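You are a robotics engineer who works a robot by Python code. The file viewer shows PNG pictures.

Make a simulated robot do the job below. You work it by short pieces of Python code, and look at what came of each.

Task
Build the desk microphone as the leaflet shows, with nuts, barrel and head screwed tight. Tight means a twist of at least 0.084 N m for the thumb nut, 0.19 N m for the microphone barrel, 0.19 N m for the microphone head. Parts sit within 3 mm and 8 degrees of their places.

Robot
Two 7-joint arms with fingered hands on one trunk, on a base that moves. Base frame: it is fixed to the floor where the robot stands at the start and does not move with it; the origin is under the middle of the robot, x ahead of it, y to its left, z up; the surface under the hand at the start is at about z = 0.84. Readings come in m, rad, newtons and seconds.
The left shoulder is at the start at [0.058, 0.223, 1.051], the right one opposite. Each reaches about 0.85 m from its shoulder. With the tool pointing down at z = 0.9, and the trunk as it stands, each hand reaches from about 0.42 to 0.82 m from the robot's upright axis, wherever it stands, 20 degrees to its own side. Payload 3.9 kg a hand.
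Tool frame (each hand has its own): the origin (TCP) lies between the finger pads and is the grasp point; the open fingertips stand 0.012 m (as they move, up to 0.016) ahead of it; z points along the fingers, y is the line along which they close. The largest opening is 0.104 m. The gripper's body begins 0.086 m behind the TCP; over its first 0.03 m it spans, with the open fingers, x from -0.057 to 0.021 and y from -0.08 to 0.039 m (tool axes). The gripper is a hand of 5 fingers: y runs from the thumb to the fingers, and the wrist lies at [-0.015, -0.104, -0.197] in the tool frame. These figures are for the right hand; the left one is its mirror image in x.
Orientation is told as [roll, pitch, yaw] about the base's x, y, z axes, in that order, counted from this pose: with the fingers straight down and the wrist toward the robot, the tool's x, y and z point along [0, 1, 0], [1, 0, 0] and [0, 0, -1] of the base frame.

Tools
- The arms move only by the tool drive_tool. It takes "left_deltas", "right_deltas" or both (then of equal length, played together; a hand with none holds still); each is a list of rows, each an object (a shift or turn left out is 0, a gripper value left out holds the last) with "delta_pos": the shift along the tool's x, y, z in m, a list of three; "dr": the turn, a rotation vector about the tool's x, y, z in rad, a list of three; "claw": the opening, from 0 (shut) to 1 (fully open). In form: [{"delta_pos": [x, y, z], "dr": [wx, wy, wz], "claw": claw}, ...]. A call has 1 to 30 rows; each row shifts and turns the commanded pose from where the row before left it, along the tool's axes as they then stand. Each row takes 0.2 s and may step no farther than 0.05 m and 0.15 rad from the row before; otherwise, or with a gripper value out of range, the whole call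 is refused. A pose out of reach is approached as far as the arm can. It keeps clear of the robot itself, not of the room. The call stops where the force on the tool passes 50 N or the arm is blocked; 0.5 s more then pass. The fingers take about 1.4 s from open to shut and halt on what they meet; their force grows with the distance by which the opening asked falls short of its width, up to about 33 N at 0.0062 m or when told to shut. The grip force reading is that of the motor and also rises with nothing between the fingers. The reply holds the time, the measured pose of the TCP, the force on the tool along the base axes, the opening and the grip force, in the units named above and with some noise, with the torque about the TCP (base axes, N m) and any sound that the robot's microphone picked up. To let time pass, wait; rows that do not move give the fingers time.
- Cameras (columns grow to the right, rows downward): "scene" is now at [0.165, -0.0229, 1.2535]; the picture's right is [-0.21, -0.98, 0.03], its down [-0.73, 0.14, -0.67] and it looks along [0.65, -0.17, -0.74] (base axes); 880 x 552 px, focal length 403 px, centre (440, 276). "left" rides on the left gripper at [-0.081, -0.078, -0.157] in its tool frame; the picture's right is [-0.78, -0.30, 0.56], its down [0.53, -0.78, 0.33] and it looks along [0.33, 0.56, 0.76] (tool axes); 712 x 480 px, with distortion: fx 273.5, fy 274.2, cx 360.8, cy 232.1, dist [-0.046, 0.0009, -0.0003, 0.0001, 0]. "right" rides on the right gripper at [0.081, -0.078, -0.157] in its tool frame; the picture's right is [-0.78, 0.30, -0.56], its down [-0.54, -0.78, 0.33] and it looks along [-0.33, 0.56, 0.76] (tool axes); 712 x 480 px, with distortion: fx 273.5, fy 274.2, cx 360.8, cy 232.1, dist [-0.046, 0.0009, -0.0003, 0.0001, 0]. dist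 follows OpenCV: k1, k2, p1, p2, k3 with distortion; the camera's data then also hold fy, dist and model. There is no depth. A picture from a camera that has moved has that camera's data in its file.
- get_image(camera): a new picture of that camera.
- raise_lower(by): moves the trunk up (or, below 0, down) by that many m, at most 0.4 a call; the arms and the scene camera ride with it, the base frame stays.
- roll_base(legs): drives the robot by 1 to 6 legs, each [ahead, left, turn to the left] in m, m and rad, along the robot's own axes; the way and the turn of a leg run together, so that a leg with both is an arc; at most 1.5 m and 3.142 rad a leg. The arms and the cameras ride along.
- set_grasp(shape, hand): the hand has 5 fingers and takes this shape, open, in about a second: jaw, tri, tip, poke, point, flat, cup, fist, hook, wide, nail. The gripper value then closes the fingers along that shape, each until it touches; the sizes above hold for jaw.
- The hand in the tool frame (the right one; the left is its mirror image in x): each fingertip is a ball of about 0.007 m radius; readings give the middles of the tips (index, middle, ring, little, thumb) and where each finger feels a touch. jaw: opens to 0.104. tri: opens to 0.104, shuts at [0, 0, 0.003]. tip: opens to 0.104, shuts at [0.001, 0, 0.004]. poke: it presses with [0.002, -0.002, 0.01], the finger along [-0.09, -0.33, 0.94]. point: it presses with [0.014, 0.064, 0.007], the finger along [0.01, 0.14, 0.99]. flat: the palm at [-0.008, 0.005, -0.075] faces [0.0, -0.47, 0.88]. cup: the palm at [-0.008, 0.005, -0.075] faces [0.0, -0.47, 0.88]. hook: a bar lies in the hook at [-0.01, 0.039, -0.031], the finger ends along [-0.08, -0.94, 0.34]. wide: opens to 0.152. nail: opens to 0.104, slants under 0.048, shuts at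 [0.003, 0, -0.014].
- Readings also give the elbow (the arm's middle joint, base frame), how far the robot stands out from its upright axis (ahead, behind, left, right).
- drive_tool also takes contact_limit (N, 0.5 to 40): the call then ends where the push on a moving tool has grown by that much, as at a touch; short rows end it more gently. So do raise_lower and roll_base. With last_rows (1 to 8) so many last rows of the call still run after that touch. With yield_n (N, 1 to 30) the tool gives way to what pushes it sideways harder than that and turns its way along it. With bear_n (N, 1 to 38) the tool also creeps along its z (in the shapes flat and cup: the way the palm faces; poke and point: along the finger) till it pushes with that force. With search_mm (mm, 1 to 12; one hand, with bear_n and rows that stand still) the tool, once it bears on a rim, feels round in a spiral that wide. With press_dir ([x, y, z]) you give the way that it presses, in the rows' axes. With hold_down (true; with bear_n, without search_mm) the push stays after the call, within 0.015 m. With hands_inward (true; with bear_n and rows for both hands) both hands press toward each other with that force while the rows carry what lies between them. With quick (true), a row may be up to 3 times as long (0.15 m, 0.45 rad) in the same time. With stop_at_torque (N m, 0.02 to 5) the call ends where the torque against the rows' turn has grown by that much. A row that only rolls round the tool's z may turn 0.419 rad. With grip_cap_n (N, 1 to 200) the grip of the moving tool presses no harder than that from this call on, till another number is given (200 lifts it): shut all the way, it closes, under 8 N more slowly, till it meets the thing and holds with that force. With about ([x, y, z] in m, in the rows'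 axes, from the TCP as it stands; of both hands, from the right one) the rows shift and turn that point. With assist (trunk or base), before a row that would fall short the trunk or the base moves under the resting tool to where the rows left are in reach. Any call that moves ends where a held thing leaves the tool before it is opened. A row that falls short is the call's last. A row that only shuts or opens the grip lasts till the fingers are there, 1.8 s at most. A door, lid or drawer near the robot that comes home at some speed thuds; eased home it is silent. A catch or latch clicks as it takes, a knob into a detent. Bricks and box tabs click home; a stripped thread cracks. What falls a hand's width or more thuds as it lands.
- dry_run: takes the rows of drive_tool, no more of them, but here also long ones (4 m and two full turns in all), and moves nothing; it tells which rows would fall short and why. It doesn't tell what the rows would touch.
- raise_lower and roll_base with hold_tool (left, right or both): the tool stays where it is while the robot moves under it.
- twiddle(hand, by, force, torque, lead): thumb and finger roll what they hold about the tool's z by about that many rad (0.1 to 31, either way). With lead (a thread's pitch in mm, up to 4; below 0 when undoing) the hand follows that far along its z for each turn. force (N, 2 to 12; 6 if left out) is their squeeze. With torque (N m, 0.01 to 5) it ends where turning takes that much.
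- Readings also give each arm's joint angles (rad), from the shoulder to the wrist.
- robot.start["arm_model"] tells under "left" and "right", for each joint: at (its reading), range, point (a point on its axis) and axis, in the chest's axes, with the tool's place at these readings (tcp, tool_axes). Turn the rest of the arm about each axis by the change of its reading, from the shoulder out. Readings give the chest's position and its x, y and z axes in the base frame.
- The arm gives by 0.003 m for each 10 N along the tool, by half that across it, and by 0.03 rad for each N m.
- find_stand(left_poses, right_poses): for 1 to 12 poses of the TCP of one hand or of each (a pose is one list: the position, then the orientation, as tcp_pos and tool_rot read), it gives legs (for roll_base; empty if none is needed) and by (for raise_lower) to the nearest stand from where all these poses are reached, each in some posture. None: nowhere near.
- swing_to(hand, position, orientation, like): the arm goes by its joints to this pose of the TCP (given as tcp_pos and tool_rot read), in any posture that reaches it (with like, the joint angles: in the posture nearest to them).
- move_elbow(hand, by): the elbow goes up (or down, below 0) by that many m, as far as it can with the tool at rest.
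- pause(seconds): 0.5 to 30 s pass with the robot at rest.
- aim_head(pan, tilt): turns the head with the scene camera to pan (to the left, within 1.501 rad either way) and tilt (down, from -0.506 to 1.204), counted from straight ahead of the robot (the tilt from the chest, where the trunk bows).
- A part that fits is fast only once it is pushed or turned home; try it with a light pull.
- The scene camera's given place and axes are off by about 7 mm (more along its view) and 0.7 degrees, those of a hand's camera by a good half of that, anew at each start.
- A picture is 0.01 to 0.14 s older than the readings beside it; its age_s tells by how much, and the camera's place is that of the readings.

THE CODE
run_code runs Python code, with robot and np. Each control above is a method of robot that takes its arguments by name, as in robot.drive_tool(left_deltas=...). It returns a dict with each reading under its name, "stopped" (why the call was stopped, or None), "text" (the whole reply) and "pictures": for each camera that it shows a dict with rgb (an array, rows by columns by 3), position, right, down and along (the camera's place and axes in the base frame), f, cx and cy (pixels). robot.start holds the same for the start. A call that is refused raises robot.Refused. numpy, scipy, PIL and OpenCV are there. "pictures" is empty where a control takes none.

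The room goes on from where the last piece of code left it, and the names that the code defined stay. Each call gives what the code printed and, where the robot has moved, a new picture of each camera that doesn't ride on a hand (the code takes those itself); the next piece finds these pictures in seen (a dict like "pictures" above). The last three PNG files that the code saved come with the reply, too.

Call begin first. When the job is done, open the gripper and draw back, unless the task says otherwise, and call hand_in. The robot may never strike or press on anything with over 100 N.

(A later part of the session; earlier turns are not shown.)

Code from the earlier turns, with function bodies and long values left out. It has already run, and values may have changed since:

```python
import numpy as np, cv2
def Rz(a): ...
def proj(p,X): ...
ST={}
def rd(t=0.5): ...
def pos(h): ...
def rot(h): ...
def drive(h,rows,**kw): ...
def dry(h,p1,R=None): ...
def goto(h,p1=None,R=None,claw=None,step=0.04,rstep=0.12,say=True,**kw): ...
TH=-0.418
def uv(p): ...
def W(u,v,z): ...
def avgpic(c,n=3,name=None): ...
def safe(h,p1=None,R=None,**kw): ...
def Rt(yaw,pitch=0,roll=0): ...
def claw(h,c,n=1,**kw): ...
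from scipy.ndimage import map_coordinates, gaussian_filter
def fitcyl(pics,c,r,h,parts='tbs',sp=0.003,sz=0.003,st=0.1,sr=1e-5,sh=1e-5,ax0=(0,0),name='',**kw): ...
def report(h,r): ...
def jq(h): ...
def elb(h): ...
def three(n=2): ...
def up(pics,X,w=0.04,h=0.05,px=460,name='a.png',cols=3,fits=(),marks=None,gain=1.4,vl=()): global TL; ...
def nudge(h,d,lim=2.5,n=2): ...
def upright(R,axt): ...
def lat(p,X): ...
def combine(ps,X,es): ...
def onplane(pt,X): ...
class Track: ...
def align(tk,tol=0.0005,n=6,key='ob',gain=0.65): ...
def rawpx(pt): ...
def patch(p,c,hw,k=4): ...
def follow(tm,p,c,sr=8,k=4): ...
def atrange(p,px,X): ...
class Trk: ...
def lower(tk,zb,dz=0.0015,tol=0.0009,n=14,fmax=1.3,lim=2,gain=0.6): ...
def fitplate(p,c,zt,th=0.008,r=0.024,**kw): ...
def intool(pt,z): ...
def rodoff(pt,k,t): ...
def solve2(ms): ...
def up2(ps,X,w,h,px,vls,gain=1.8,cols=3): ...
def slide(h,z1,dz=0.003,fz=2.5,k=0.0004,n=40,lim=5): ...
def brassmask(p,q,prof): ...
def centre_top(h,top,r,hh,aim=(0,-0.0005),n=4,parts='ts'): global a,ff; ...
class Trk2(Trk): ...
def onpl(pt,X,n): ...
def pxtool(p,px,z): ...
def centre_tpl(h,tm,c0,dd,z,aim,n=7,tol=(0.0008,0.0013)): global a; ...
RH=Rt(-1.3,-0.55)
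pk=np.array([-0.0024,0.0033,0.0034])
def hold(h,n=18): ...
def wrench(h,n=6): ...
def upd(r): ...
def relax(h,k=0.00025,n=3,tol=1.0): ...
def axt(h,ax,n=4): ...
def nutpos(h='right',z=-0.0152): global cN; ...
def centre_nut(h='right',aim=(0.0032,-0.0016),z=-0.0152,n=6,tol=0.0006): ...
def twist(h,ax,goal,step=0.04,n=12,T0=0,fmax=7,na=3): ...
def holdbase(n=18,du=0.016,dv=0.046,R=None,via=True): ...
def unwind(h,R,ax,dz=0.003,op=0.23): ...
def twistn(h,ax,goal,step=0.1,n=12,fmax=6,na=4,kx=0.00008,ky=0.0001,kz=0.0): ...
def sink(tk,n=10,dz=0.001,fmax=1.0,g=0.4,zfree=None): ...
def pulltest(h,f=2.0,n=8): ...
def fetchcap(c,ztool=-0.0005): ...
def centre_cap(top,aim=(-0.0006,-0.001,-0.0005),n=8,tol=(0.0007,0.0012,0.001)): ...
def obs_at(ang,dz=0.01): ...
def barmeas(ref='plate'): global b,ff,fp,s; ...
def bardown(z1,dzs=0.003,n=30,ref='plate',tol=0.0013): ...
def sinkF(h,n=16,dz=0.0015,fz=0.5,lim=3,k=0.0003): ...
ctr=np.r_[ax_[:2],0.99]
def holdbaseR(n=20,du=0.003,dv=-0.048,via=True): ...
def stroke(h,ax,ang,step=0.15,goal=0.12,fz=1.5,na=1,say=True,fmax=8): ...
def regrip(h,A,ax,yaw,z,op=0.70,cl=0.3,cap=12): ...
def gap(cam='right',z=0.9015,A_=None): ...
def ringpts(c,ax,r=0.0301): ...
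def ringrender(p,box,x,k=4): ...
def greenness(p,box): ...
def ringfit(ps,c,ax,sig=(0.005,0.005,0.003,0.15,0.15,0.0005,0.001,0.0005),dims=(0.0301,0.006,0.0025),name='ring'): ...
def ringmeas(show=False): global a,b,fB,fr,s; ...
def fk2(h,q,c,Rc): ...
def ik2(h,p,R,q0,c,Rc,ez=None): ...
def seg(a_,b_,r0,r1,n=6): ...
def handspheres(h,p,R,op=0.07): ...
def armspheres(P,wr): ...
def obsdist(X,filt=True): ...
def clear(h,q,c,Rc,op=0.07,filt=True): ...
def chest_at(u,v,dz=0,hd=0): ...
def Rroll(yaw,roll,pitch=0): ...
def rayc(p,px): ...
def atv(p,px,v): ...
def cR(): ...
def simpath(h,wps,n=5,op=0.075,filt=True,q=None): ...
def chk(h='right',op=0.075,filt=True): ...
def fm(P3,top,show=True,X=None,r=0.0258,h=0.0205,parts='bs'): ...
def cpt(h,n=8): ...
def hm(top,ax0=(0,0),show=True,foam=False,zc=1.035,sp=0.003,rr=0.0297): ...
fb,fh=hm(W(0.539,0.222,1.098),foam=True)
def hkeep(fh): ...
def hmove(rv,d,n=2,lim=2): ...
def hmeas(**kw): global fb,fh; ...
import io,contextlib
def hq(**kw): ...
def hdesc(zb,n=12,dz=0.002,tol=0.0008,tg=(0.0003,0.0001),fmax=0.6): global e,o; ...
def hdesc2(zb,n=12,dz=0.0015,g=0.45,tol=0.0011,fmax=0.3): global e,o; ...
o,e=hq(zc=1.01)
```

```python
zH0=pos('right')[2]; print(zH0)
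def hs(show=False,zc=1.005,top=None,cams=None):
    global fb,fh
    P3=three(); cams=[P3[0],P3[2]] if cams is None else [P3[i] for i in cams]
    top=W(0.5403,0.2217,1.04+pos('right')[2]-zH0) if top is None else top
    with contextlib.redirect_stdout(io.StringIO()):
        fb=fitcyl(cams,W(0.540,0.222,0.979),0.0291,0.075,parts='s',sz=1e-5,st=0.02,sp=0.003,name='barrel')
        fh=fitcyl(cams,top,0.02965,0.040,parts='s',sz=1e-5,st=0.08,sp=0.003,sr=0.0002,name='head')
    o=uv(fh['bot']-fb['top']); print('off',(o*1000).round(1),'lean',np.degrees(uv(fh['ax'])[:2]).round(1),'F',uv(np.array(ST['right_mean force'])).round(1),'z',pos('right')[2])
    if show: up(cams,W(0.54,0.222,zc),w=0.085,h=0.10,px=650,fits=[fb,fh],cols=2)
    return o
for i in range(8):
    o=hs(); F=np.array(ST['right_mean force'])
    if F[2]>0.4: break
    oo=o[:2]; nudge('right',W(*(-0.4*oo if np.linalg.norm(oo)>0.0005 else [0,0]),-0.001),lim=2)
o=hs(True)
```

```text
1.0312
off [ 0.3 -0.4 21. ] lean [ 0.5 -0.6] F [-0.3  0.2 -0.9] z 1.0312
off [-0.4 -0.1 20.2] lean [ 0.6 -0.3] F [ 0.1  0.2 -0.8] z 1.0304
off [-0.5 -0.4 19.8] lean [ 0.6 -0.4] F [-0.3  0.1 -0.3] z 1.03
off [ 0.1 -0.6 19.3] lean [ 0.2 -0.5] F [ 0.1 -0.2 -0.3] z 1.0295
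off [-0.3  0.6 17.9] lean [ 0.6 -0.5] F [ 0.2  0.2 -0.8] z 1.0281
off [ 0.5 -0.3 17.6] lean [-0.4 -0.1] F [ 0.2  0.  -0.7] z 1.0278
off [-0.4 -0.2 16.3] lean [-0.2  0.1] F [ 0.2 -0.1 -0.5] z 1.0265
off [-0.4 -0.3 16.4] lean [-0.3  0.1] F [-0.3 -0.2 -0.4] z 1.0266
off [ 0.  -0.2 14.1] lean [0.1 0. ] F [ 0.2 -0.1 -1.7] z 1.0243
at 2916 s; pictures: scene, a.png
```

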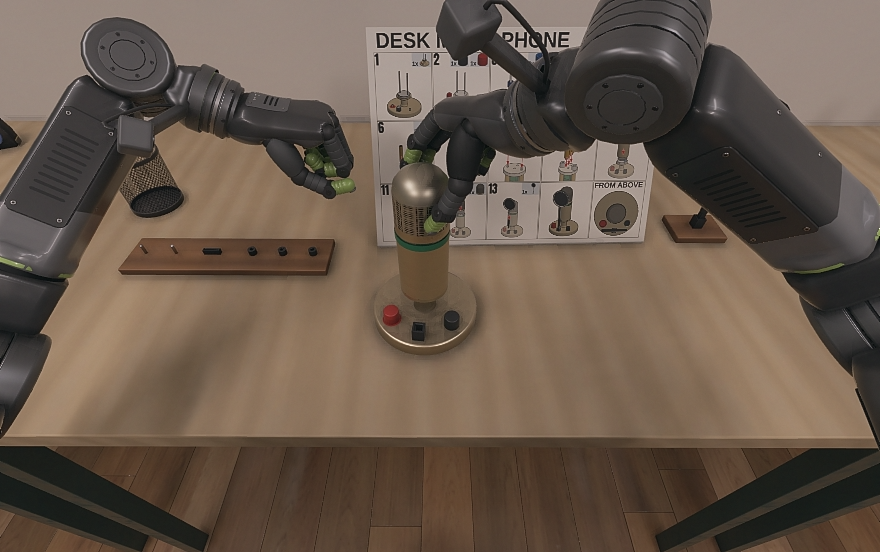

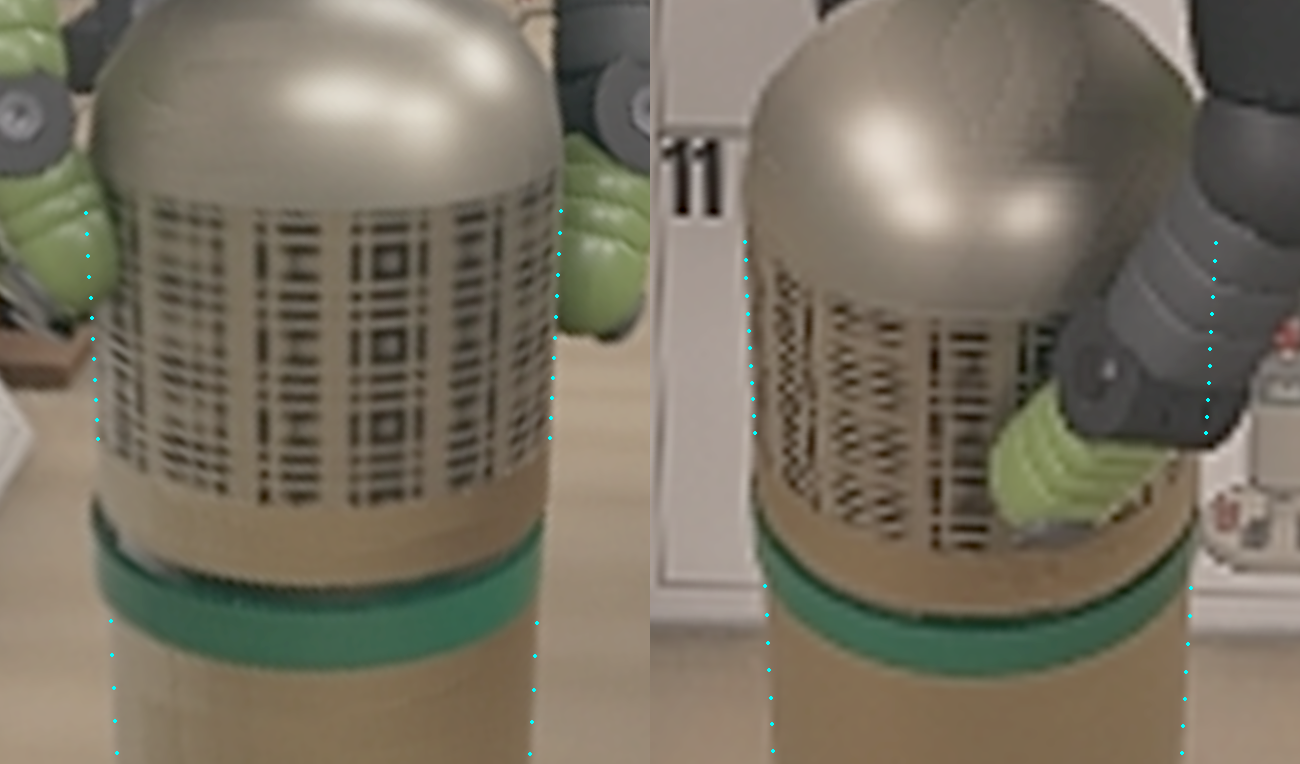

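```python
rd(1.0); print(uv(np.array(ST['right_mean force'])).round(1))
for i in range(5):
    F=np.array(ST['right_mean force'])
    if F[2]>1.0: break
    nudge('right',[0,0,-0.0008],lim=2.5); print(pos('right')[2],uv(np.array(ST['right_mean force'])).round(1))
r=drive('right',[{}]*6,bear_n=3,press_dir=[float(x) for x in rot('right').T@np.array([0,0,-1.])]); report('right',r)
rd(); o=hs(True)
```

```text
[ 0.2 -0.2 -2.2]
1.0241 [-0.  -1.1 -0.4]
1.0239 [-0.3 -0.1  0.2]
1.0238 [ 0.1 -1.4  0.7]
1.0239 [-0.1 -1.2  2.4]
None ['stops so far: 1']
at [0.5427 0.2199 1.0239] rpy [ 0.469 -0.09  -0.134] F [-0.2 -0.6  2.6] w 0.0511 g 14.5
off [-1.5  1.3 13.7] lean [ 0.9 -0.3] F [-0.2 -1.3  3. ] z 1.0239
at 2925 s; pictures: scene, a.png
```

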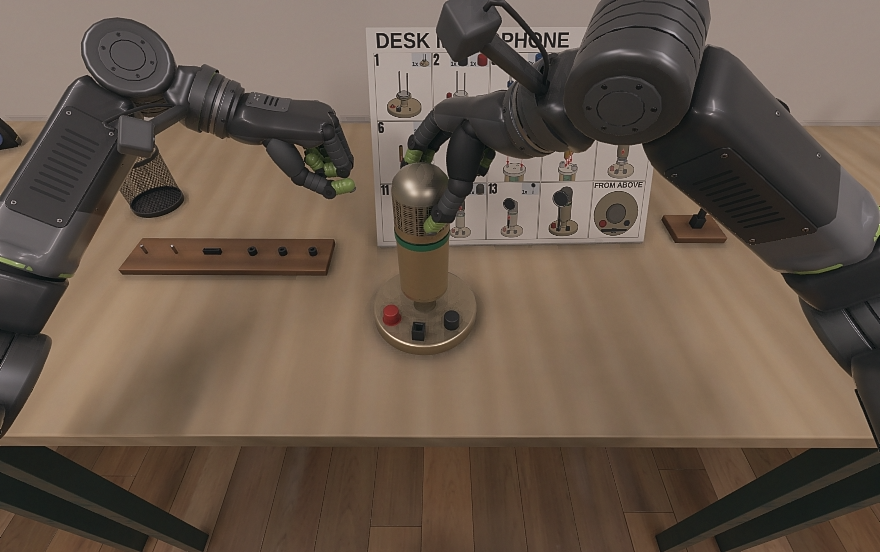

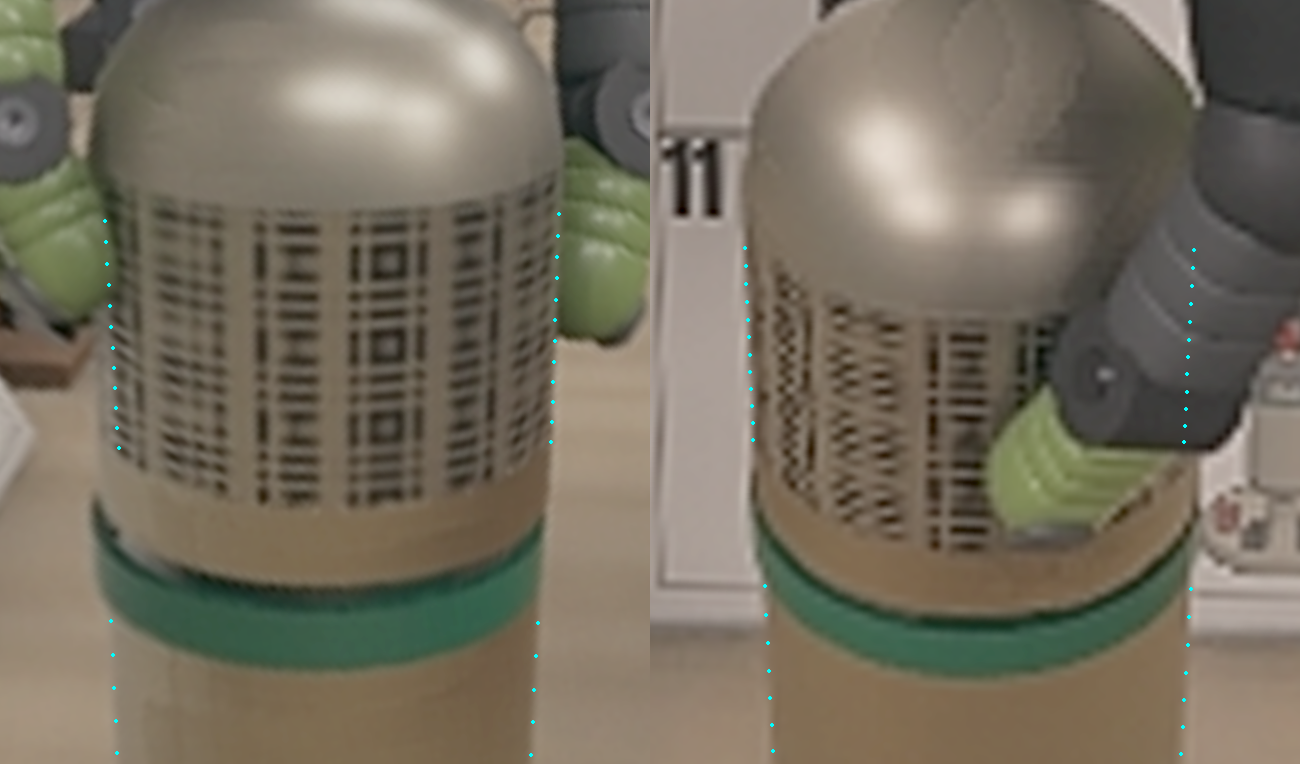

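```python
AX=W(0.5403,0.2217,0)
Rr=rot('right'); ab=Rr.T@(np.r_[AX[:2],pos('right')[2]-0.003]+W(0.0015,0,0)-pos('right'))
tp=np.array([t for t in ST['right_touch'] if t]); print(ab,tp)
ab=np.array([-0.0008,-0.0022,0.0035])
for i in range(5):
    Rr=rot('right'); F=np.array(ST['right_mean force'])-[0,0,1.5]; f=Rr.T@F
    d=np.clip(0.00022*f*(abs(f)>0.6),-0.001,0.001)
    r=drive('right',[{'dr':[float(x) for x in Rr.T@np.array([0,0,-0.05])],'delta_pos':[float(x) for x in d/2]}]*2+[{}]*3,about=[float(x) for x in ab])
    tq,F=axt('right',ab,2); print('tq %.3f'%tq,uv(np.array(F)).round(1),r['stopped'],[l for l in r['text'].split('\n') if 'heard' in l])
    if abs(tq)>0.05 or np.linalg.norm(F[:2])>4: break
o=hs(True)
```

```text
[ 0.0004 -0.0006  0.0035] [[ 0.0081  0.0271  0.0032]
 [-0.0074  0.0262  0.0021]
 [-0.0011 -0.0324  0.0029]]
tq 0.028 [ 0.2 -0.9  0.2] None []
tq 0.052 [ 0.1 -1.5  2.7] None []
off [-0.3 -0.  14. ] lean [ 1.4 -0.1] F [ 0.3 -1.5  2.7] z 1.0242
at 2929 s; pictures: scene, a.png
```

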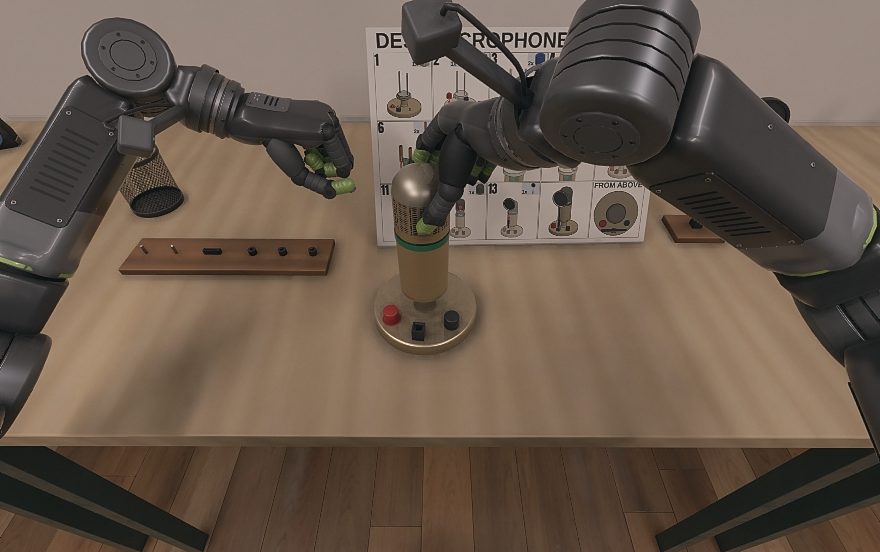

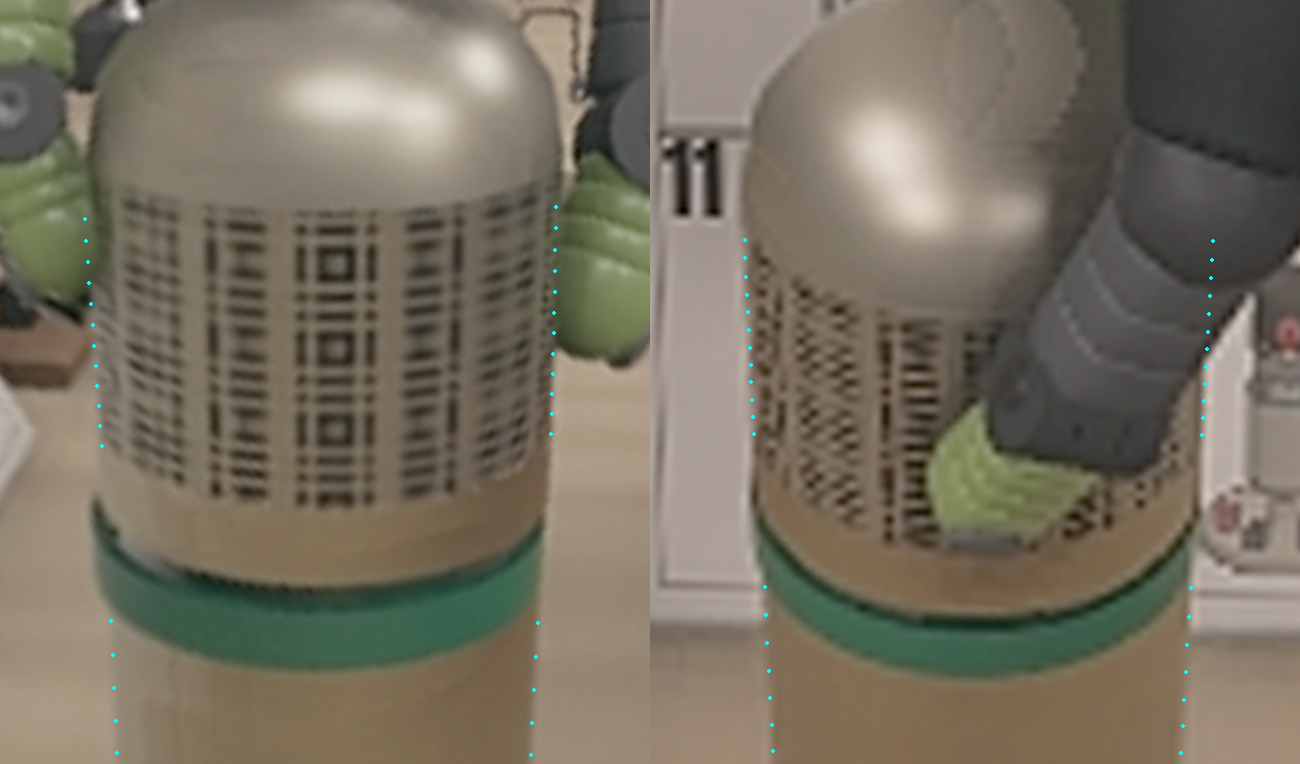

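```python
nudge('right',W(0,-0.0003,0.0005))
claw('right',0.0,n=2,grip_cap_n=4); claw('right',0.6); claw('right',0.78); rd(); print(ST['right_touch'],ST['right_mean force'])
safe('right',pos('right')+W(0,-0.015,0.06),step=0.012,contact_limit=2.5)
safe('right',W(0.5415,0.221,1.10),Rt(0.6),step=0.02); chk()
P3=three(); up(P3,W(0.54,0.222,1.01),w=0.10,h=0.14,px=460,name='b.png')
print(ctr,uv(ctr),pk,uv(RH@np.array([0,0,1.])))
ctr=W(0.5405,0.2218,ctr[2]); ax_=ctr.copy()
safe('left',W(0.57,0.40,1.0),RH,step=0.02); chk('left',0.02)
upd(robot.set_grasp(shape='poke',hand='left'))
HP=ctr*[1,1,0]+W(0.016,0.046,0.8595+0.007)-RH@pk
simpath('left',[(HP+W(0.005,0.04,0.05),RH),(HP,RH)],op=0.02)
```

```text
None [-0.07, 0.41, -0.44]
R t=2938 p [ 0.5795 -0.0333  1.0829] rpy [ 0.467 -0.096 -0.335] F [-0.2, 0.1, 0.0] T [-0.04, 0.03, -0.01] w 0.0825 g 0.0 | stop: None
R t=2939 p [ 0.5862 -0.0159  1.0997] rpy [0.003 0.004 0.18 ] F [0.0, 0.3, -0.8] T [0.0, 0.01, 0.0] w 0.0825 g 0.0 | stop: None
  at [0.5422 0.223  1.0999] elb [ 0.41  -0.09   1.121] [(0.152, 'upper-table'), (0.217, 'fing-leaf'), (0.219, 'fore-table')] F [0.3 0.3 0.2]
[ 0.5842 -0.0172  0.99  ] [0.5408 0.2215 0.99  ] [-0.0024  0.0033  0.0034] [ 0.1398 -0.5036 -0.8525]
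L t=2942 p [0.6818 0.1311 1.    ] rpy [ 0.002 -0.547 -1.718] F [-0.7, 0.4, 0.2] T [0.0, 0.01, -0.01] w 0.096 g 0.0 | stop: None
  at [0.5698 0.3964 1.0001] elb [0.295 0.677 0.952] [(0.042, 'upper-table'), (0.045, 'fore-table'), (0.183, 'fing-leaf')] F [-0.2 -0.   0.2]
[0.563 0.313 0.918] err 0.0 worst (-0.015, 'upper-table') end [(-0.015, 'upper-table'), (-0.012, 'fore-table'), (0.106, 'palm-table')] elbow [0.297 0.642 0.89 ] [ 0.95  0.73 -0.51  1.78  1.76 -1.11 -0.66]
[0.558 0.273 0.868] err 0.0 worst (-0.042, 'upper-table') end [(-0.042, 'upper-table'), (-0.039, 'fore-table'), (0.056, 'palm-table')] elbow [0.292 0.623 0.863] [ 0.87  0.66 -0.57  1.8   1.65 -1.02 -0.68]
at 2944 s; pictures: scene, b.png
```

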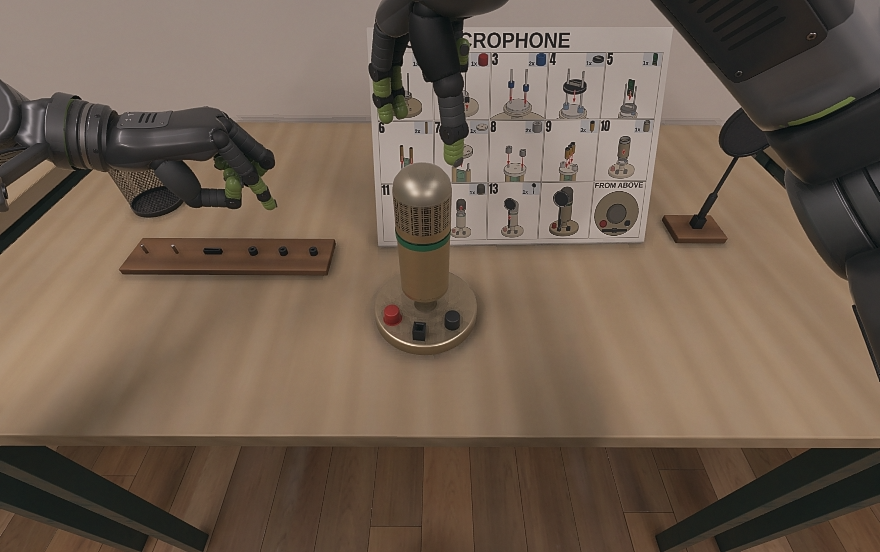

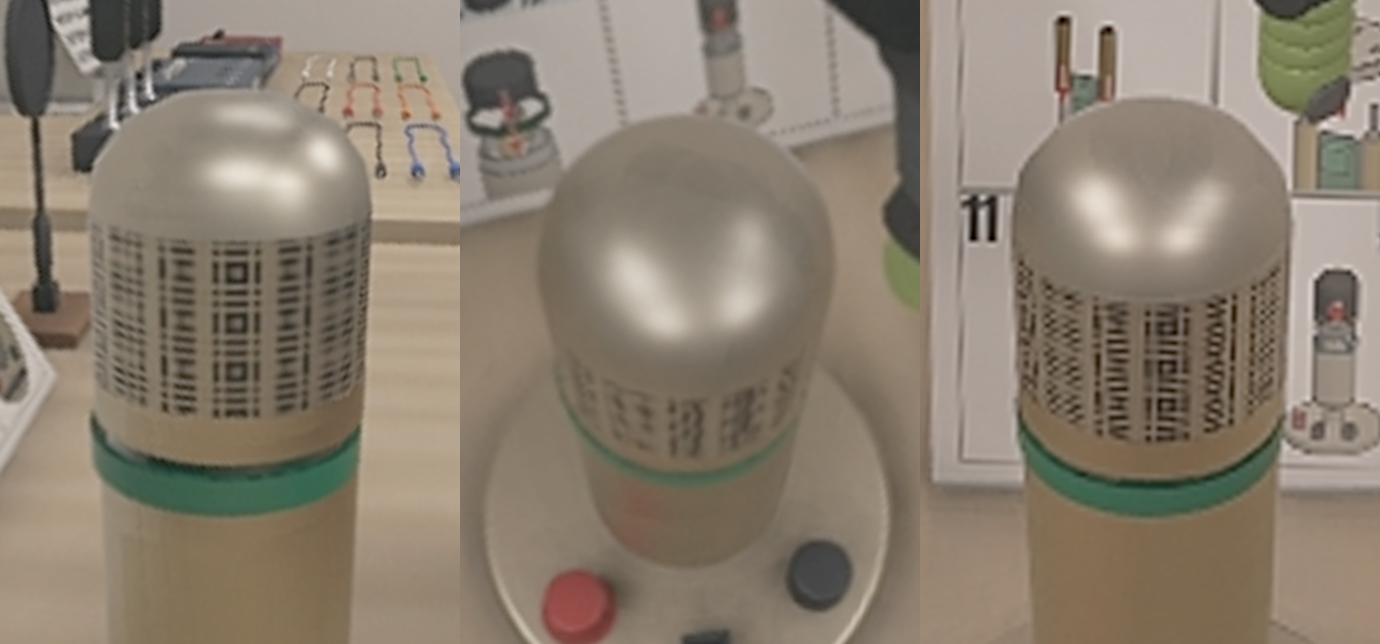

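```python
r=upd(robot.move_elbow(hand='left',by=0.12)); chk('left',0.02); print(jq('left'))
safe('left',HP+W(0.005,0.06,0.08),RH,step=0.02); chk('left',0.02)
if ST['left_elbow'][2]<0.99: upd(robot.move_elbow(hand='left',by=0.06)); chk('left',0.02)
safe('left',HP+W(0.005,0.04,0.05),RH,step=0.015); chk('left',0.02)
if ST['left_elbow'][2]<0.97: upd(robot.move_elbow(hand='left',by=0.06)); chk('left',0.02)
print(jq('left'))
```

```text
at [0.5696 0.3964 1.0003] elb [0.263 0.719 1.067] [(0.15, 'upper-table'), (0.162, 'fore-table'), (0.184, 'fing-leaf')] F [-0.3 -0.2  0.2]
[ 1.782  1.136 -1.454  1.649  2.545 -0.927 -1.033]
L t=2948 p [0.6508 0.0796 0.9487] rpy [-0.006 -0.555 -1.717] F [0.4, -0.2, 0.1] T [-0.01, 0.01, -0.01] w 0.0 g 0.1 | stop: None
  off by 0.0042 m 0.007 rad
  at [0.5624 0.337  0.9488] elb [0.281 0.708 1.049] [(0.135, 'palm-table'), (0.137, 'fing-leaf'), (0.144, 'upper-table')] F [-0.1 -0.1 -0.2]
L t=2949 p [0.6383 0.0567 0.9168] rpy [-0.003 -0.549 -1.715] F [-0.9, -0.4, 0.9] T [0.01, 0.01, 0.02] w 0.0 g 0.2 | stop: None
  at [0.5604 0.3108 0.9168] elb [0.292 0.697 1.041] [(0.105, 'palm-table'), (0.116, 'fing-leaf'), (0.124, 'wrist-table')] F [-0.4 -0.1 -0.1]
[ 1.651  1.023 -1.538  1.796  2.443 -0.613 -1.028]
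at 2950 s; pictures: scene
```

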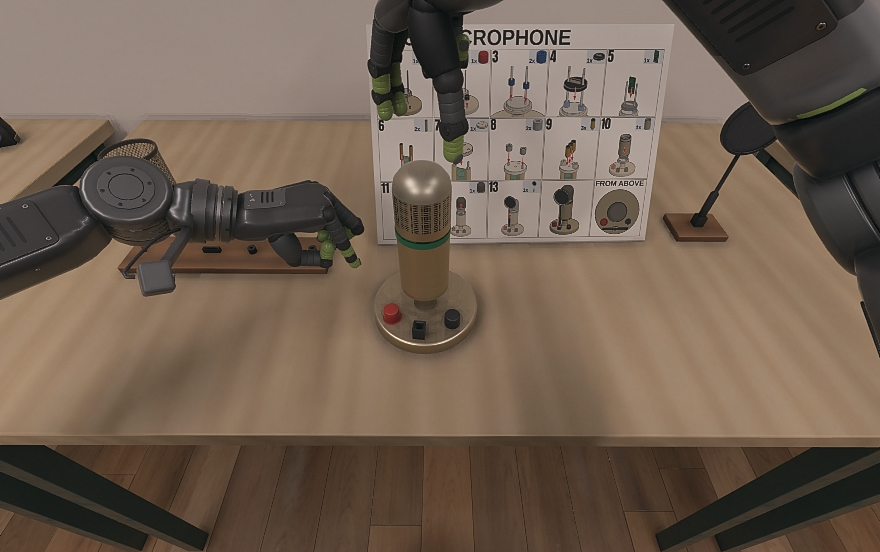

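```python
holdbase(20,du=0.016,dv=0.048,via=False); chk('left',0.02)
AXR=[-0.0005,-0.0015,0.003]
A_=W(0.5418,0.2215,0)
for y in [1.2,0.3,-0.6]:
    print(y,dry('right',np.r_[A_[:2],1.031],Rt(y))[:120])
P3=three(); up(P3,W(0.54,0.24,0.89),w=0.16,h=0.14,px=460)
```

```text
down: [0.5596 0.2746 0.8701] F [-0.5  0.6  1. ] w 0.0 stop: stopped in row 8 (left hand): the force on the tool changed  ['stops so far: 1']
touch [0.5596 0.2746 0.8701]
None ['left_still pressing with: 20', 'stops so far: 1']
at [0.5588 0.2745 0.8659] rpy [ 0.008 -0.564 -1.721] F [-2.3  1.3 20.2] w 0.0 g 0.0
  at [0.5588 0.2744 0.8659] elb [0.311 0.68  1.014] [(0.054, 'palm-table'), (0.072, 'wrist-table'), (0.088, 'fing-leaf')] F [-2.3  1.1 20.6]
1.2 every row is in reach
right fingertips at the last pose, as now bent (base frame): [[0.614, 0.021, 1.027], [0.626, 0.011
0.3 every row is in reach
right fingertips at the last pose, as now bent (base frame): [[0.633, -0.015, 1.027], [0.632, -0.0
-0.6 every row is in reach
right fingertips at the last pose, as now bent (base frame): [[0.617, -0.053, 1.027], [0.604, -0.0
at 2958 s; pictures: scene, a.png
```

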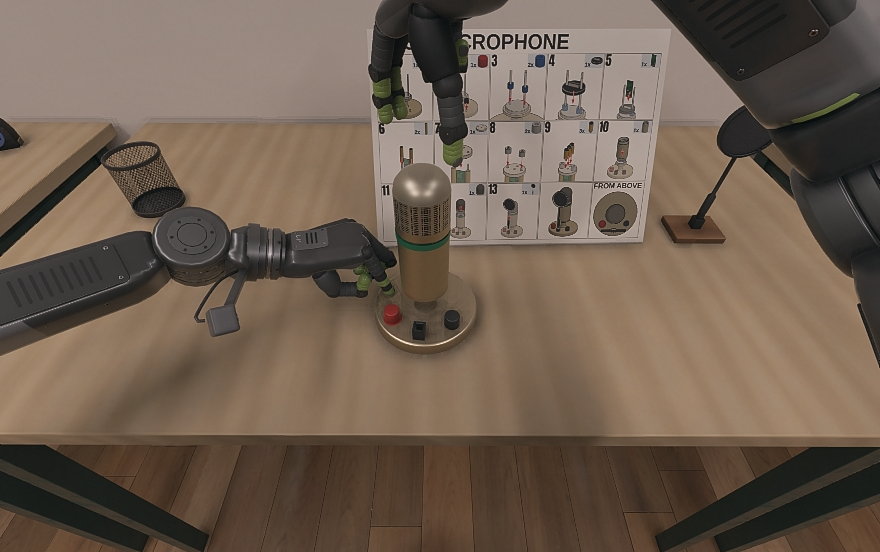

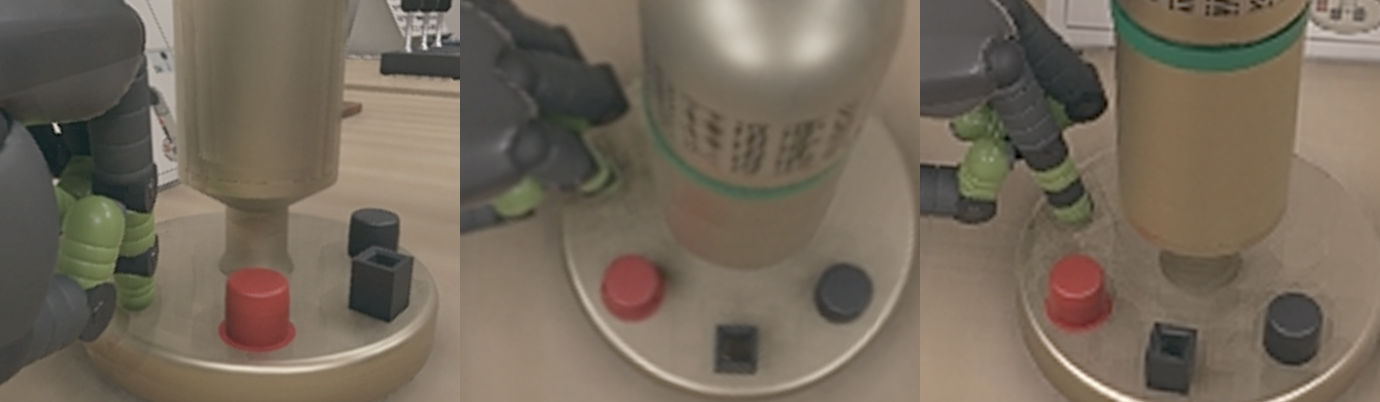

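```python
R1=Rt(1.0)
safe('right',np.r_[(A_-R1@np.array(AXR))[:2],1.075],R1,step=0.015)
rp=avgpic('right',2)
r=goto('right',np.r_[(A_-R1@np.array(AXR))[:2],1.031],R1,step=0.006,contact_limit=2.5); chk()
if not r['stopped']:
    ok=regrip('right',A_,AXR,1.0,1.031,op=0.72,cl=0.3,cap=12)
P3=three(); up(P3,W(0.54,0.222,1.03),w=0.12,h=0.14,px=460)
```

```text
R t=2960 p [ 0.5885 -0.0169  1.0758] rpy [ 0.003 -0.001  0.585] F [-0.6, 0.2, -0.1] T [0.0, -0.02, -0.01] w 0.0825 g 0.0 | stop: None
R t=2962 p [ 0.584  -0.0172  1.0302] rpy [ 0.003 -0.003  0.585] F [-0.6, 0.0, -0.4] T [-0.02, -0.01, -0.02] w 0.0825 g 0.1 | stop: None
  at [0.5407 0.2213 1.0308] elb [ 0.41  -0.111  1.058] [(0.154, 'upper-table'), (0.158, 'fore-table'), (0.183, 'fing-leaf')] F [-0.   0.3 -0.4]
grip [ 542.8  222.3 1030.8] [ 0.3 -0.6 -0. ] g 11.4 [[0.0069, 0.0268, 0.0045], [-0.0079, 0.0263, 0.0049], [-0.0002, -0.0305, 0.004]]
at 2969 s; pictures: scene, a.png
```

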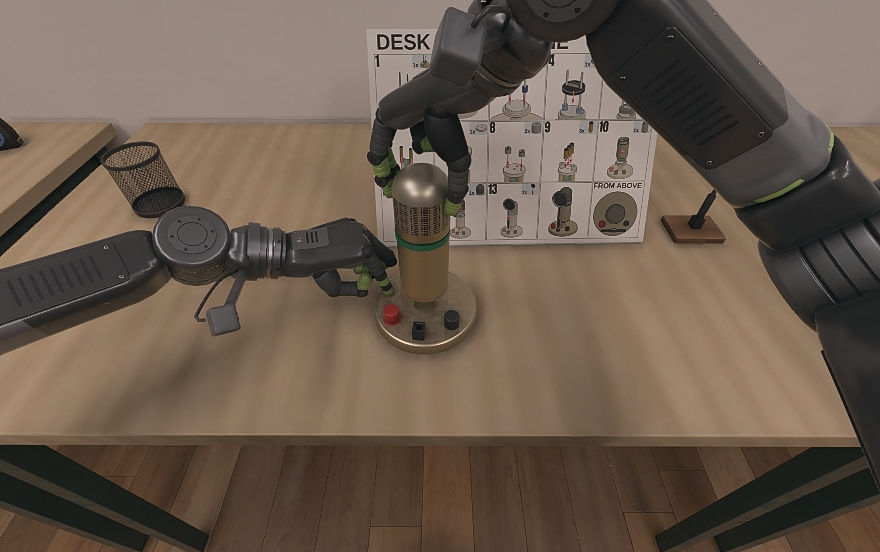

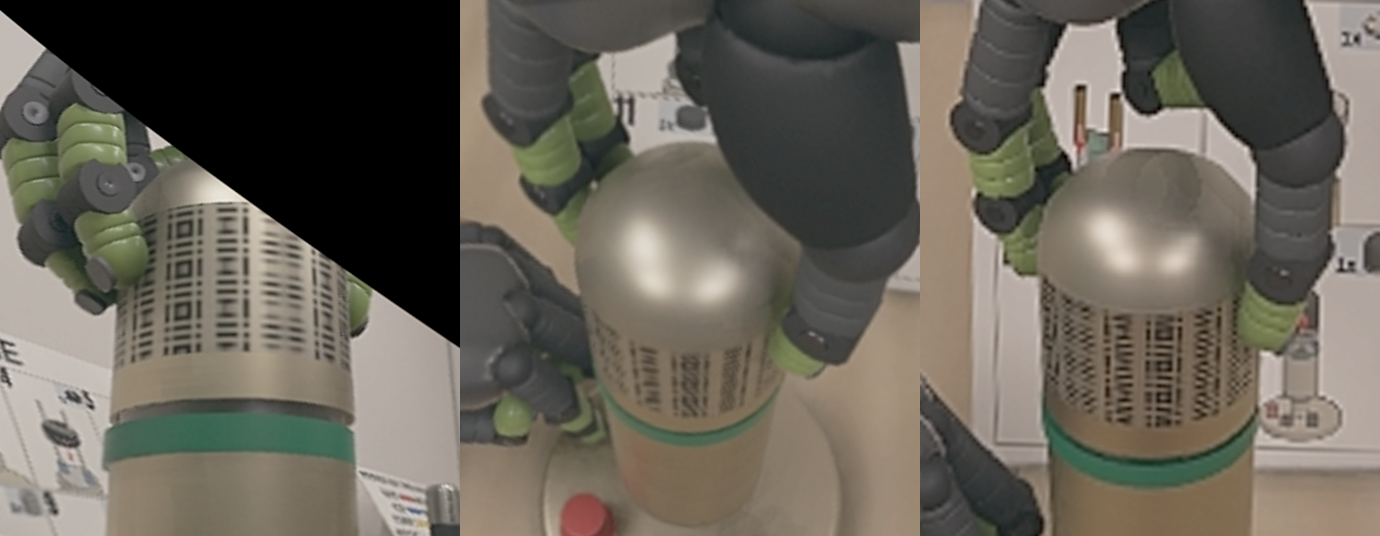

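```python
AXR=[-0.0003,-0.0008,0.003]
def gapH(show=False):
    p=avgpic('left',3); A=W(0.5403,0.2217,0)
    d=(p['position']-A)*[1,1,0]; d/=np.linalg.norm(d); zs=np.arange(0.978,1.002,0.0001); pr=0
    for an in np.linspace(-0.1,0.5,9):
        q=proj(p,A+0.0297*Rz(an)@d+np.outer(zs,[0,0,1]))
        pr=pr+np.stack([map_coordinates(np.asarray(p['rgb'])[...,k].astype(float),[q[:,1],q[:,0]],order=1) for k in range(3)],1)/9
    R_=pr[:,0]; hi=R_[-40:].mean(); j=R_.argmin(); lo=R_[np.argmax(pr[:,1]-pr[:,0]):].min()
    k=np.where(R_<(hi+R_[(zs>0.984)].min())/2)[0].max()
    g=pr[:,1]-pr[:,0]; kg=np.where(g>(g.max()+g[-40:].mean())/2)[0]
    if show: up([p],W(0.5403,0.2217,0.99),w=0.075,h=0.04,px=900,name='g.png')
    return 'ring %.4f-%.4f head bottom %.4f'%(zs[kg.min()],zs[kg.max()],zs[k])
print(gapH())
tq,st=stroke('right',AXR,1.4,step=0.14,goal=0.12); print(gapH()); chk()
if not st:
    A_=pos('right')+rot('right')@np.array(AXR); print(uv(A_))
    A_=W(0.542,0.2217,0)
    ok=regrip('right',A_,AXR,1.0,1.0305,op=0.72,cl=0.3,cap=12)
    if ok: tq,st=stroke('right',AXR,1.4,step=0.2,goal=0.12); print(gapH(True)); chk()
print(ST['left_mean force'])
```

```text
ring 0.9787-0.9867 head bottom 0.9897
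yaw 0.86 tq 0.049 [-0.5  1.3 -0. ] w 0.0504 z 1.0308  
yaw 0.72 tq 0.019 [-1.3 -0.8 -1.3] w 0.0504 z 1.0305  
yaw 0.58 tq 0.049 [-1.5 -1.7 -1.6] w 0.0504 z 1.0299  
yaw 0.44 tq 0.068 [-2.7 -0.2 -2. ] w 0.0503 z 1.0299  
yaw 0.30 tq 0.048 [-2.2 -0.5 -0.8] w 0.0503 z 1.0305  
yaw 0.16 tq -0.012 [-1.8  0.4  0.2] w 0.0503 z 1.0307  
yaw 0.02 tq -0.011 [-1.6  0.  -0.7] w 0.0503 z 1.0307  
yaw -0.12 tq 0.049 [-1.7 -1.1 -3.4] w 0.0503 z 1.0303  
yaw -0.26 tq -0.011 [-1.6 -0.4 -1.4] w 0.0504 z 1.0295  
yaw -0.40 tq 0.009 [-2.  -1.2 -2.5] w 0.0506 z 1.0293  
ring 0.9798-0.9880 head bottom 0.9907
  at [0.5429 0.2204 1.0293] elb [ 0.402 -0.051  1.178] [(0.139, 'upper-table'), (0.173, 'fing-leaf'), (0.237, 'palm-leaf')] F [-1.7 -1.4  0.9]
[0.542  0.2204 1.0263]
grip [ 542.2  221.9 1030.1] [ 0.7  0.9 -0.1] g 12.0 [[0.008, 0.0281, 0.0047], [-0.0065, 0.0277, 0.0045], [0.0003, -0.0304, 0.0026]]
yaw 0.79 tq 0.030 [ 0.1 -0.3 -0.8] w 0.0509 z 1.03  
yaw 0.59 tq 0.060 [ 0.4  0.1 -1.1] w 0.0509 z 1.0299  
yaw 0.40 tq 0.050 [ 0.1  0.9 -2.3] w 0.0506 z 1.0302  
yaw 0.20 tq 0.040 [-0.   0.1 -0. ] w 0.0507 z 1.0305  
yaw -0.00 tq 0.040 [ 0.  -0.2 -0.9] w 0.0506 z 1.0303  
yaw -0.20 tq 0.021 [ 0.7 -0.2 -0.9] w 0.0506 z 1.0302  
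yaw -0.40 tq 0.040 [-0.1 -1.  -1. ] w 0.0504 z 1.0309  
ring 0.9799-0.9880 head bottom 1.0020
  at [0.542  0.2207 1.0309] elb [ 0.389 -0.05   1.202] [(0.138, 'upper-table'), (0.171, 'fing-leaf'), (0.235, 'palm-leaf')] F [-0.9  0.8  1. ]
[-0.96, 1.58, 19.87]
at 3003 s; pictures: scene, g.png
```

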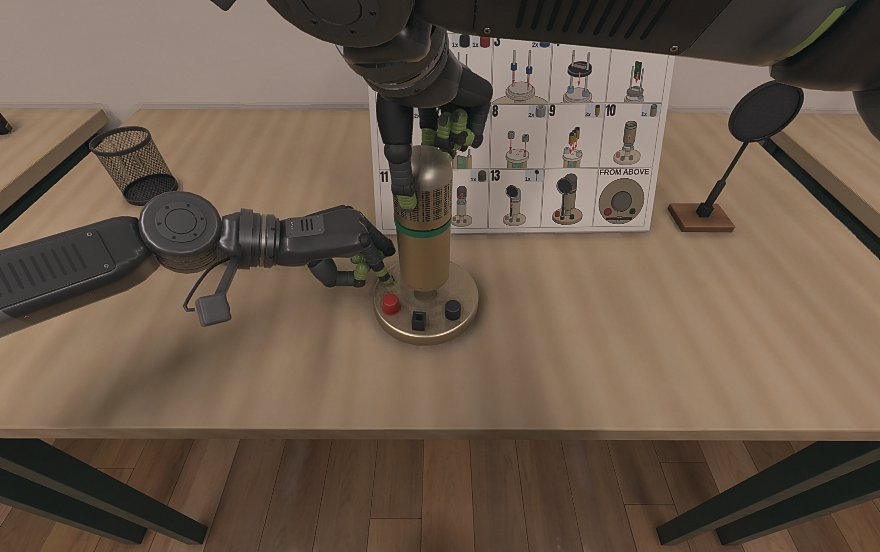

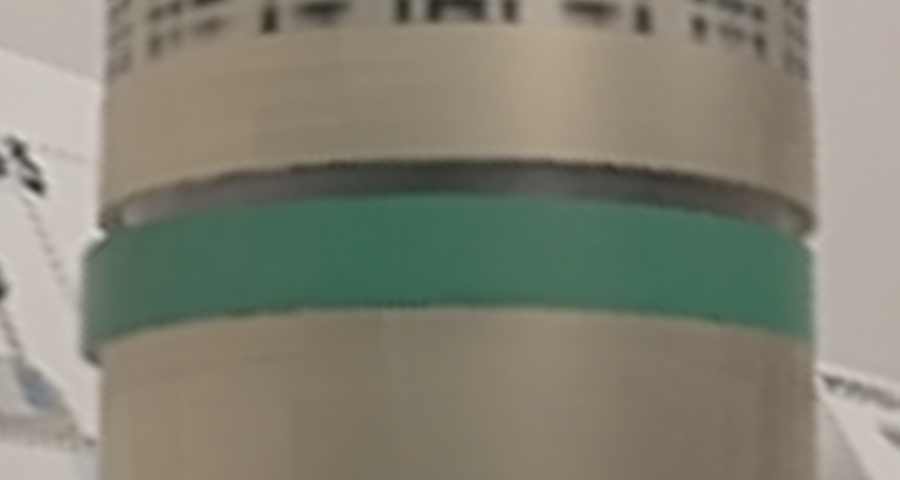

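```python
def gapH(show=False):
    p=avgpic('left',3); A=W(0.5403,0.2217,0)
    d=(p['position']-A)*[1,1,0]; d/=np.linalg.norm(d); zs=np.arange(0.976,0.9965,0.0001); pr=0
    for an in np.linspace(-0.15,0.15,9):
        q=proj(p,A+0.0297*Rz(an)@d+np.outer(zs,[0,0,1]))
        pr=pr+np.stack([map_coordinates(np.asarray(p['rgb'])[...,k].astype(float),[q[:,1],q[:,0]],order=1) for k in range(3)],1)/9
    R_=pr[:,0]; hi=R_[-25:].mean(); g=pr[:,1]-pr[:,0]; kg=np.where(g>(g.max()+g[-25:].mean())/2)[0]
    k=np.where(R_<(hi+R_[zs>0.984].min())/2)[0].max()
    if show: up([p],W(0.5403,0.2217,0.99),w=0.075,h=0.04,px=900,name='g.png')
    return round((zs[k]-zs[kg.max()])*1000,1), round((zs[k]-zs[kg.min()])*1000,1)
print(gapH()); tot=3.0; zz=1.030
for i in range(5):
    ok=regrip('right',A_,AXR,1.0,zz,op=0.72,cl=0.3,cap=12)
    if not ok: break
    tq,st=stroke('right',AXR,1.4,step=0.2,goal=0.12,say=False); tot+=1.4; zz-=0.0002
    print('total',round(tot,1),'tq %.3f'%tq,st,gapH(),ST['left_mean force'])
    if st: break
gapH(True)
```

```text
(np.float64(2.4), np.float64(10.6))
grip [ 541.6  221.5 1029.5] [ 0.2 -0.4 -0. ] g 12.3 [[0.0089, 0.0276, 0.0042], [-0.0069, 0.027, 0.0038], [0.0008, -0.0303, 0.0025]]
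total 4.4 tq 0.041 False (np.float64(2.3), np.float64(10.4)) [0.15, 0.89, 19.82]
grip [ 542.5  223.  1029.7] [ 0.7  0.1 -0.1] g 12.1 [[0.0078, 0.0271, 0.0042], [-0.008, 0.0276, 0.0039], [0.0002, -0.0308, 0.0025]]
total 5.8 tq 0.039 False (np.float64(2.0), np.float64(10.2)) [0.04, 1.09, 19.33]
grip [ 541.5  221.9 1029.4] [-0.4  0.4 -0.4] g 12.3 [[0.0079, 0.0288, 0.0037], [-0.0068, 0.0267, 0.0039], [0.0018, -0.031, 0.0024]]
total 7.2 tq 0.029 False (np.float64(1.7), np.float64(9.9)) [0.41, 0.98, 20.41]
grip [ 543.1  222.5 1029.6] [ 0.6 -0.6 -0.1] g 11.9 [[0.0082, 0.0268, 0.0038], [-0.0073, 0.0257, 0.0042], [0.0003, -0.0318, 0.0038]]
total 8.6 tq 0.049 False (np.float64(1.6), np.float64(9.8)) [-0.15, 0.91, 20.14]
grip [ 542.6  223.1 1029.1] [ 0.1 -0.3 -0. ] g 11.9 [[0.0073, 0.0269, 0.0038], [-0.0072, 0.0261, 0.0044], [0.0006, -0.0305, 0.0032]]
total 10.0 tq 0.039 False (np.float64(1.3), np.float64(9.6)) [0.92, 0.72, 19.02]
at 3083 s; pictures: scene, g.png
```

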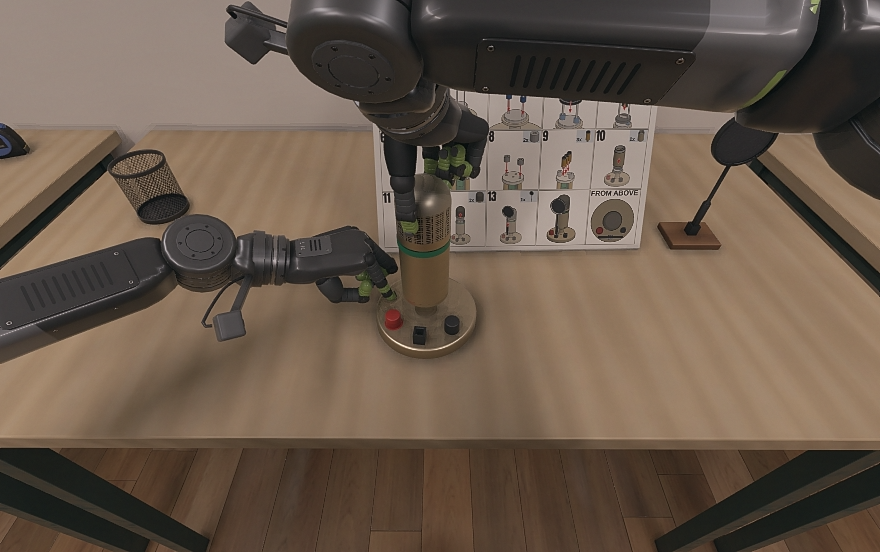

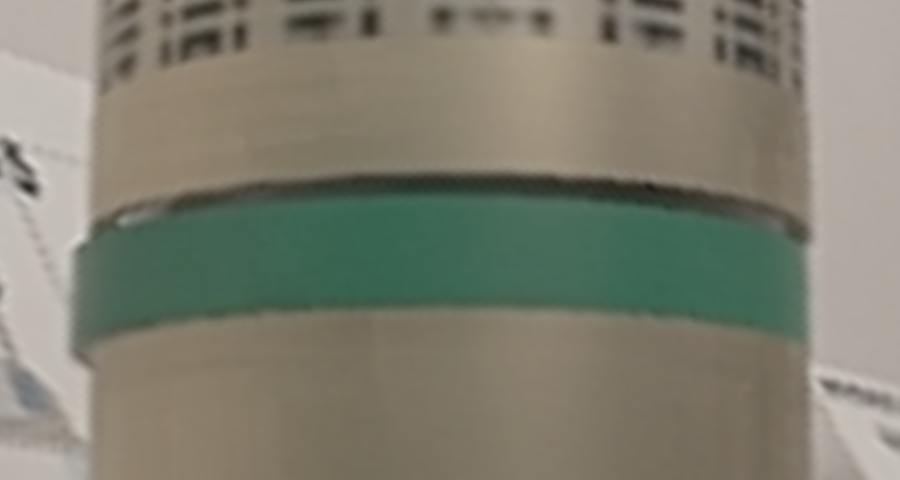

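```python
for i in range(7):
    ok=regrip('right',A_,AXR,1.0,zz,op=0.72,cl=0.3,cap=14)
    if not ok: break
    y0=ST['right_tool_rot'][2]
    tq,st=stroke('right',AXR,1.4,step=0.2 if tot<12 else 0.11,goal=0.11,say=False); tot+=y0-ST['right_tool_rot'][2]; zz-=0.0002
    print('total',round(tot,2),'yaw %.2f'%(ST['right_tool_rot'][2]-TH),'tq %.3f'%tq,st,gapH(),ST['left_mean force'])
    if st: break
gapH(True)
```

```text
grip [ 541.1  222.7 1028.4] [ 1.1 -0.1 -0.1] g 14.1 [[0.0084, 0.0278, 0.0047], [-0.0084, 0.0271, 0.0042], [-0.0007, -0.0315, 0.0026]]
total 11.4 yaw -0.41 tq 0.040 False (np.float64(1.1), np.float64(9.4)) [0.37, 0.26, 19.6]
grip [ 542.5  222.  1029.1] [-1.1 -0.1 -0.1] g 14.1 [[0.0081, 0.0277, 0.0032], [-0.0068, 0.0271, 0.0035], [-0.0006, -0.0306, 0.0026]]
total 12.8 yaw -0.41 tq 0.049 False (np.float64(0.9), np.float64(9.1)) [0.66, -0.11, 19.99]
grip [ 542.2  223.1 1029.1] [-0.4 -1.3  0.1] g 13.6 [[0.0085, 0.0262, 0.0037], [-0.0082, 0.0258, 0.0045], [0.0014, -0.0321, 0.003]]
total 14.2 yaw -0.40 tq 0.029 False (np.float64(0.8), np.float64(9.0)) [0.46, 0.01, 19.35]
grip [ 543.   221.9 1028. ] [-0.3 -0.9  0.1] g 14.1 [[0.0075, 0.0272, 0.0042], [-0.0069, 0.0262, 0.0036], [-0.0003, -0.0315, 0.0027]]
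total 15.61 yaw -0.41 tq 0.020 False (np.float64(0.6), np.float64(8.7)) [0.14, -0.36, 20.54]
grip [ 541.9  222.6 1028.9] [-0.5 -0.3 -0.2] g 14.3 [[0.0079, 0.0283, 0.0046], [-0.0085, 0.0274, 0.004], [0.0003, -0.0297, 0.0031]]
total 17.01 yaw -0.40 tq 0.020 False (np.float64(0.5), np.float64(8.6)) [0.03, -0.38, 20.11]
grip [ 542.1  222.3 1027.1] [ 0.1 -0.3 -0. ] g 14.1 [[0.0076, 0.0267, 0.0039], [-0.0059, 0.0274, 0.0042], [-0.0003, -0.0308, 0.0031]]
total 18.41 yaw -0.40 tq 0.020 False (np.float64(0.4), np.float64(8.4)) [-0.25, 0.01, 20.02]
grip [ 541.6  221.6 1029.2] [-0.2  0.4 -0. ] g 13.8 [[0.0081, 0.0284, 0.0044], [-0.0076, 0.0269, 0.0042], [-0.0002, -0.0303, 0.0035]]
total 18.62 yaw 0.78 tq 0.129 True (np.float64(0.3), np.float64(8.3)) [0.37, 1.13, 20.09]
at 3230 s; pictures: scene, g.png
```

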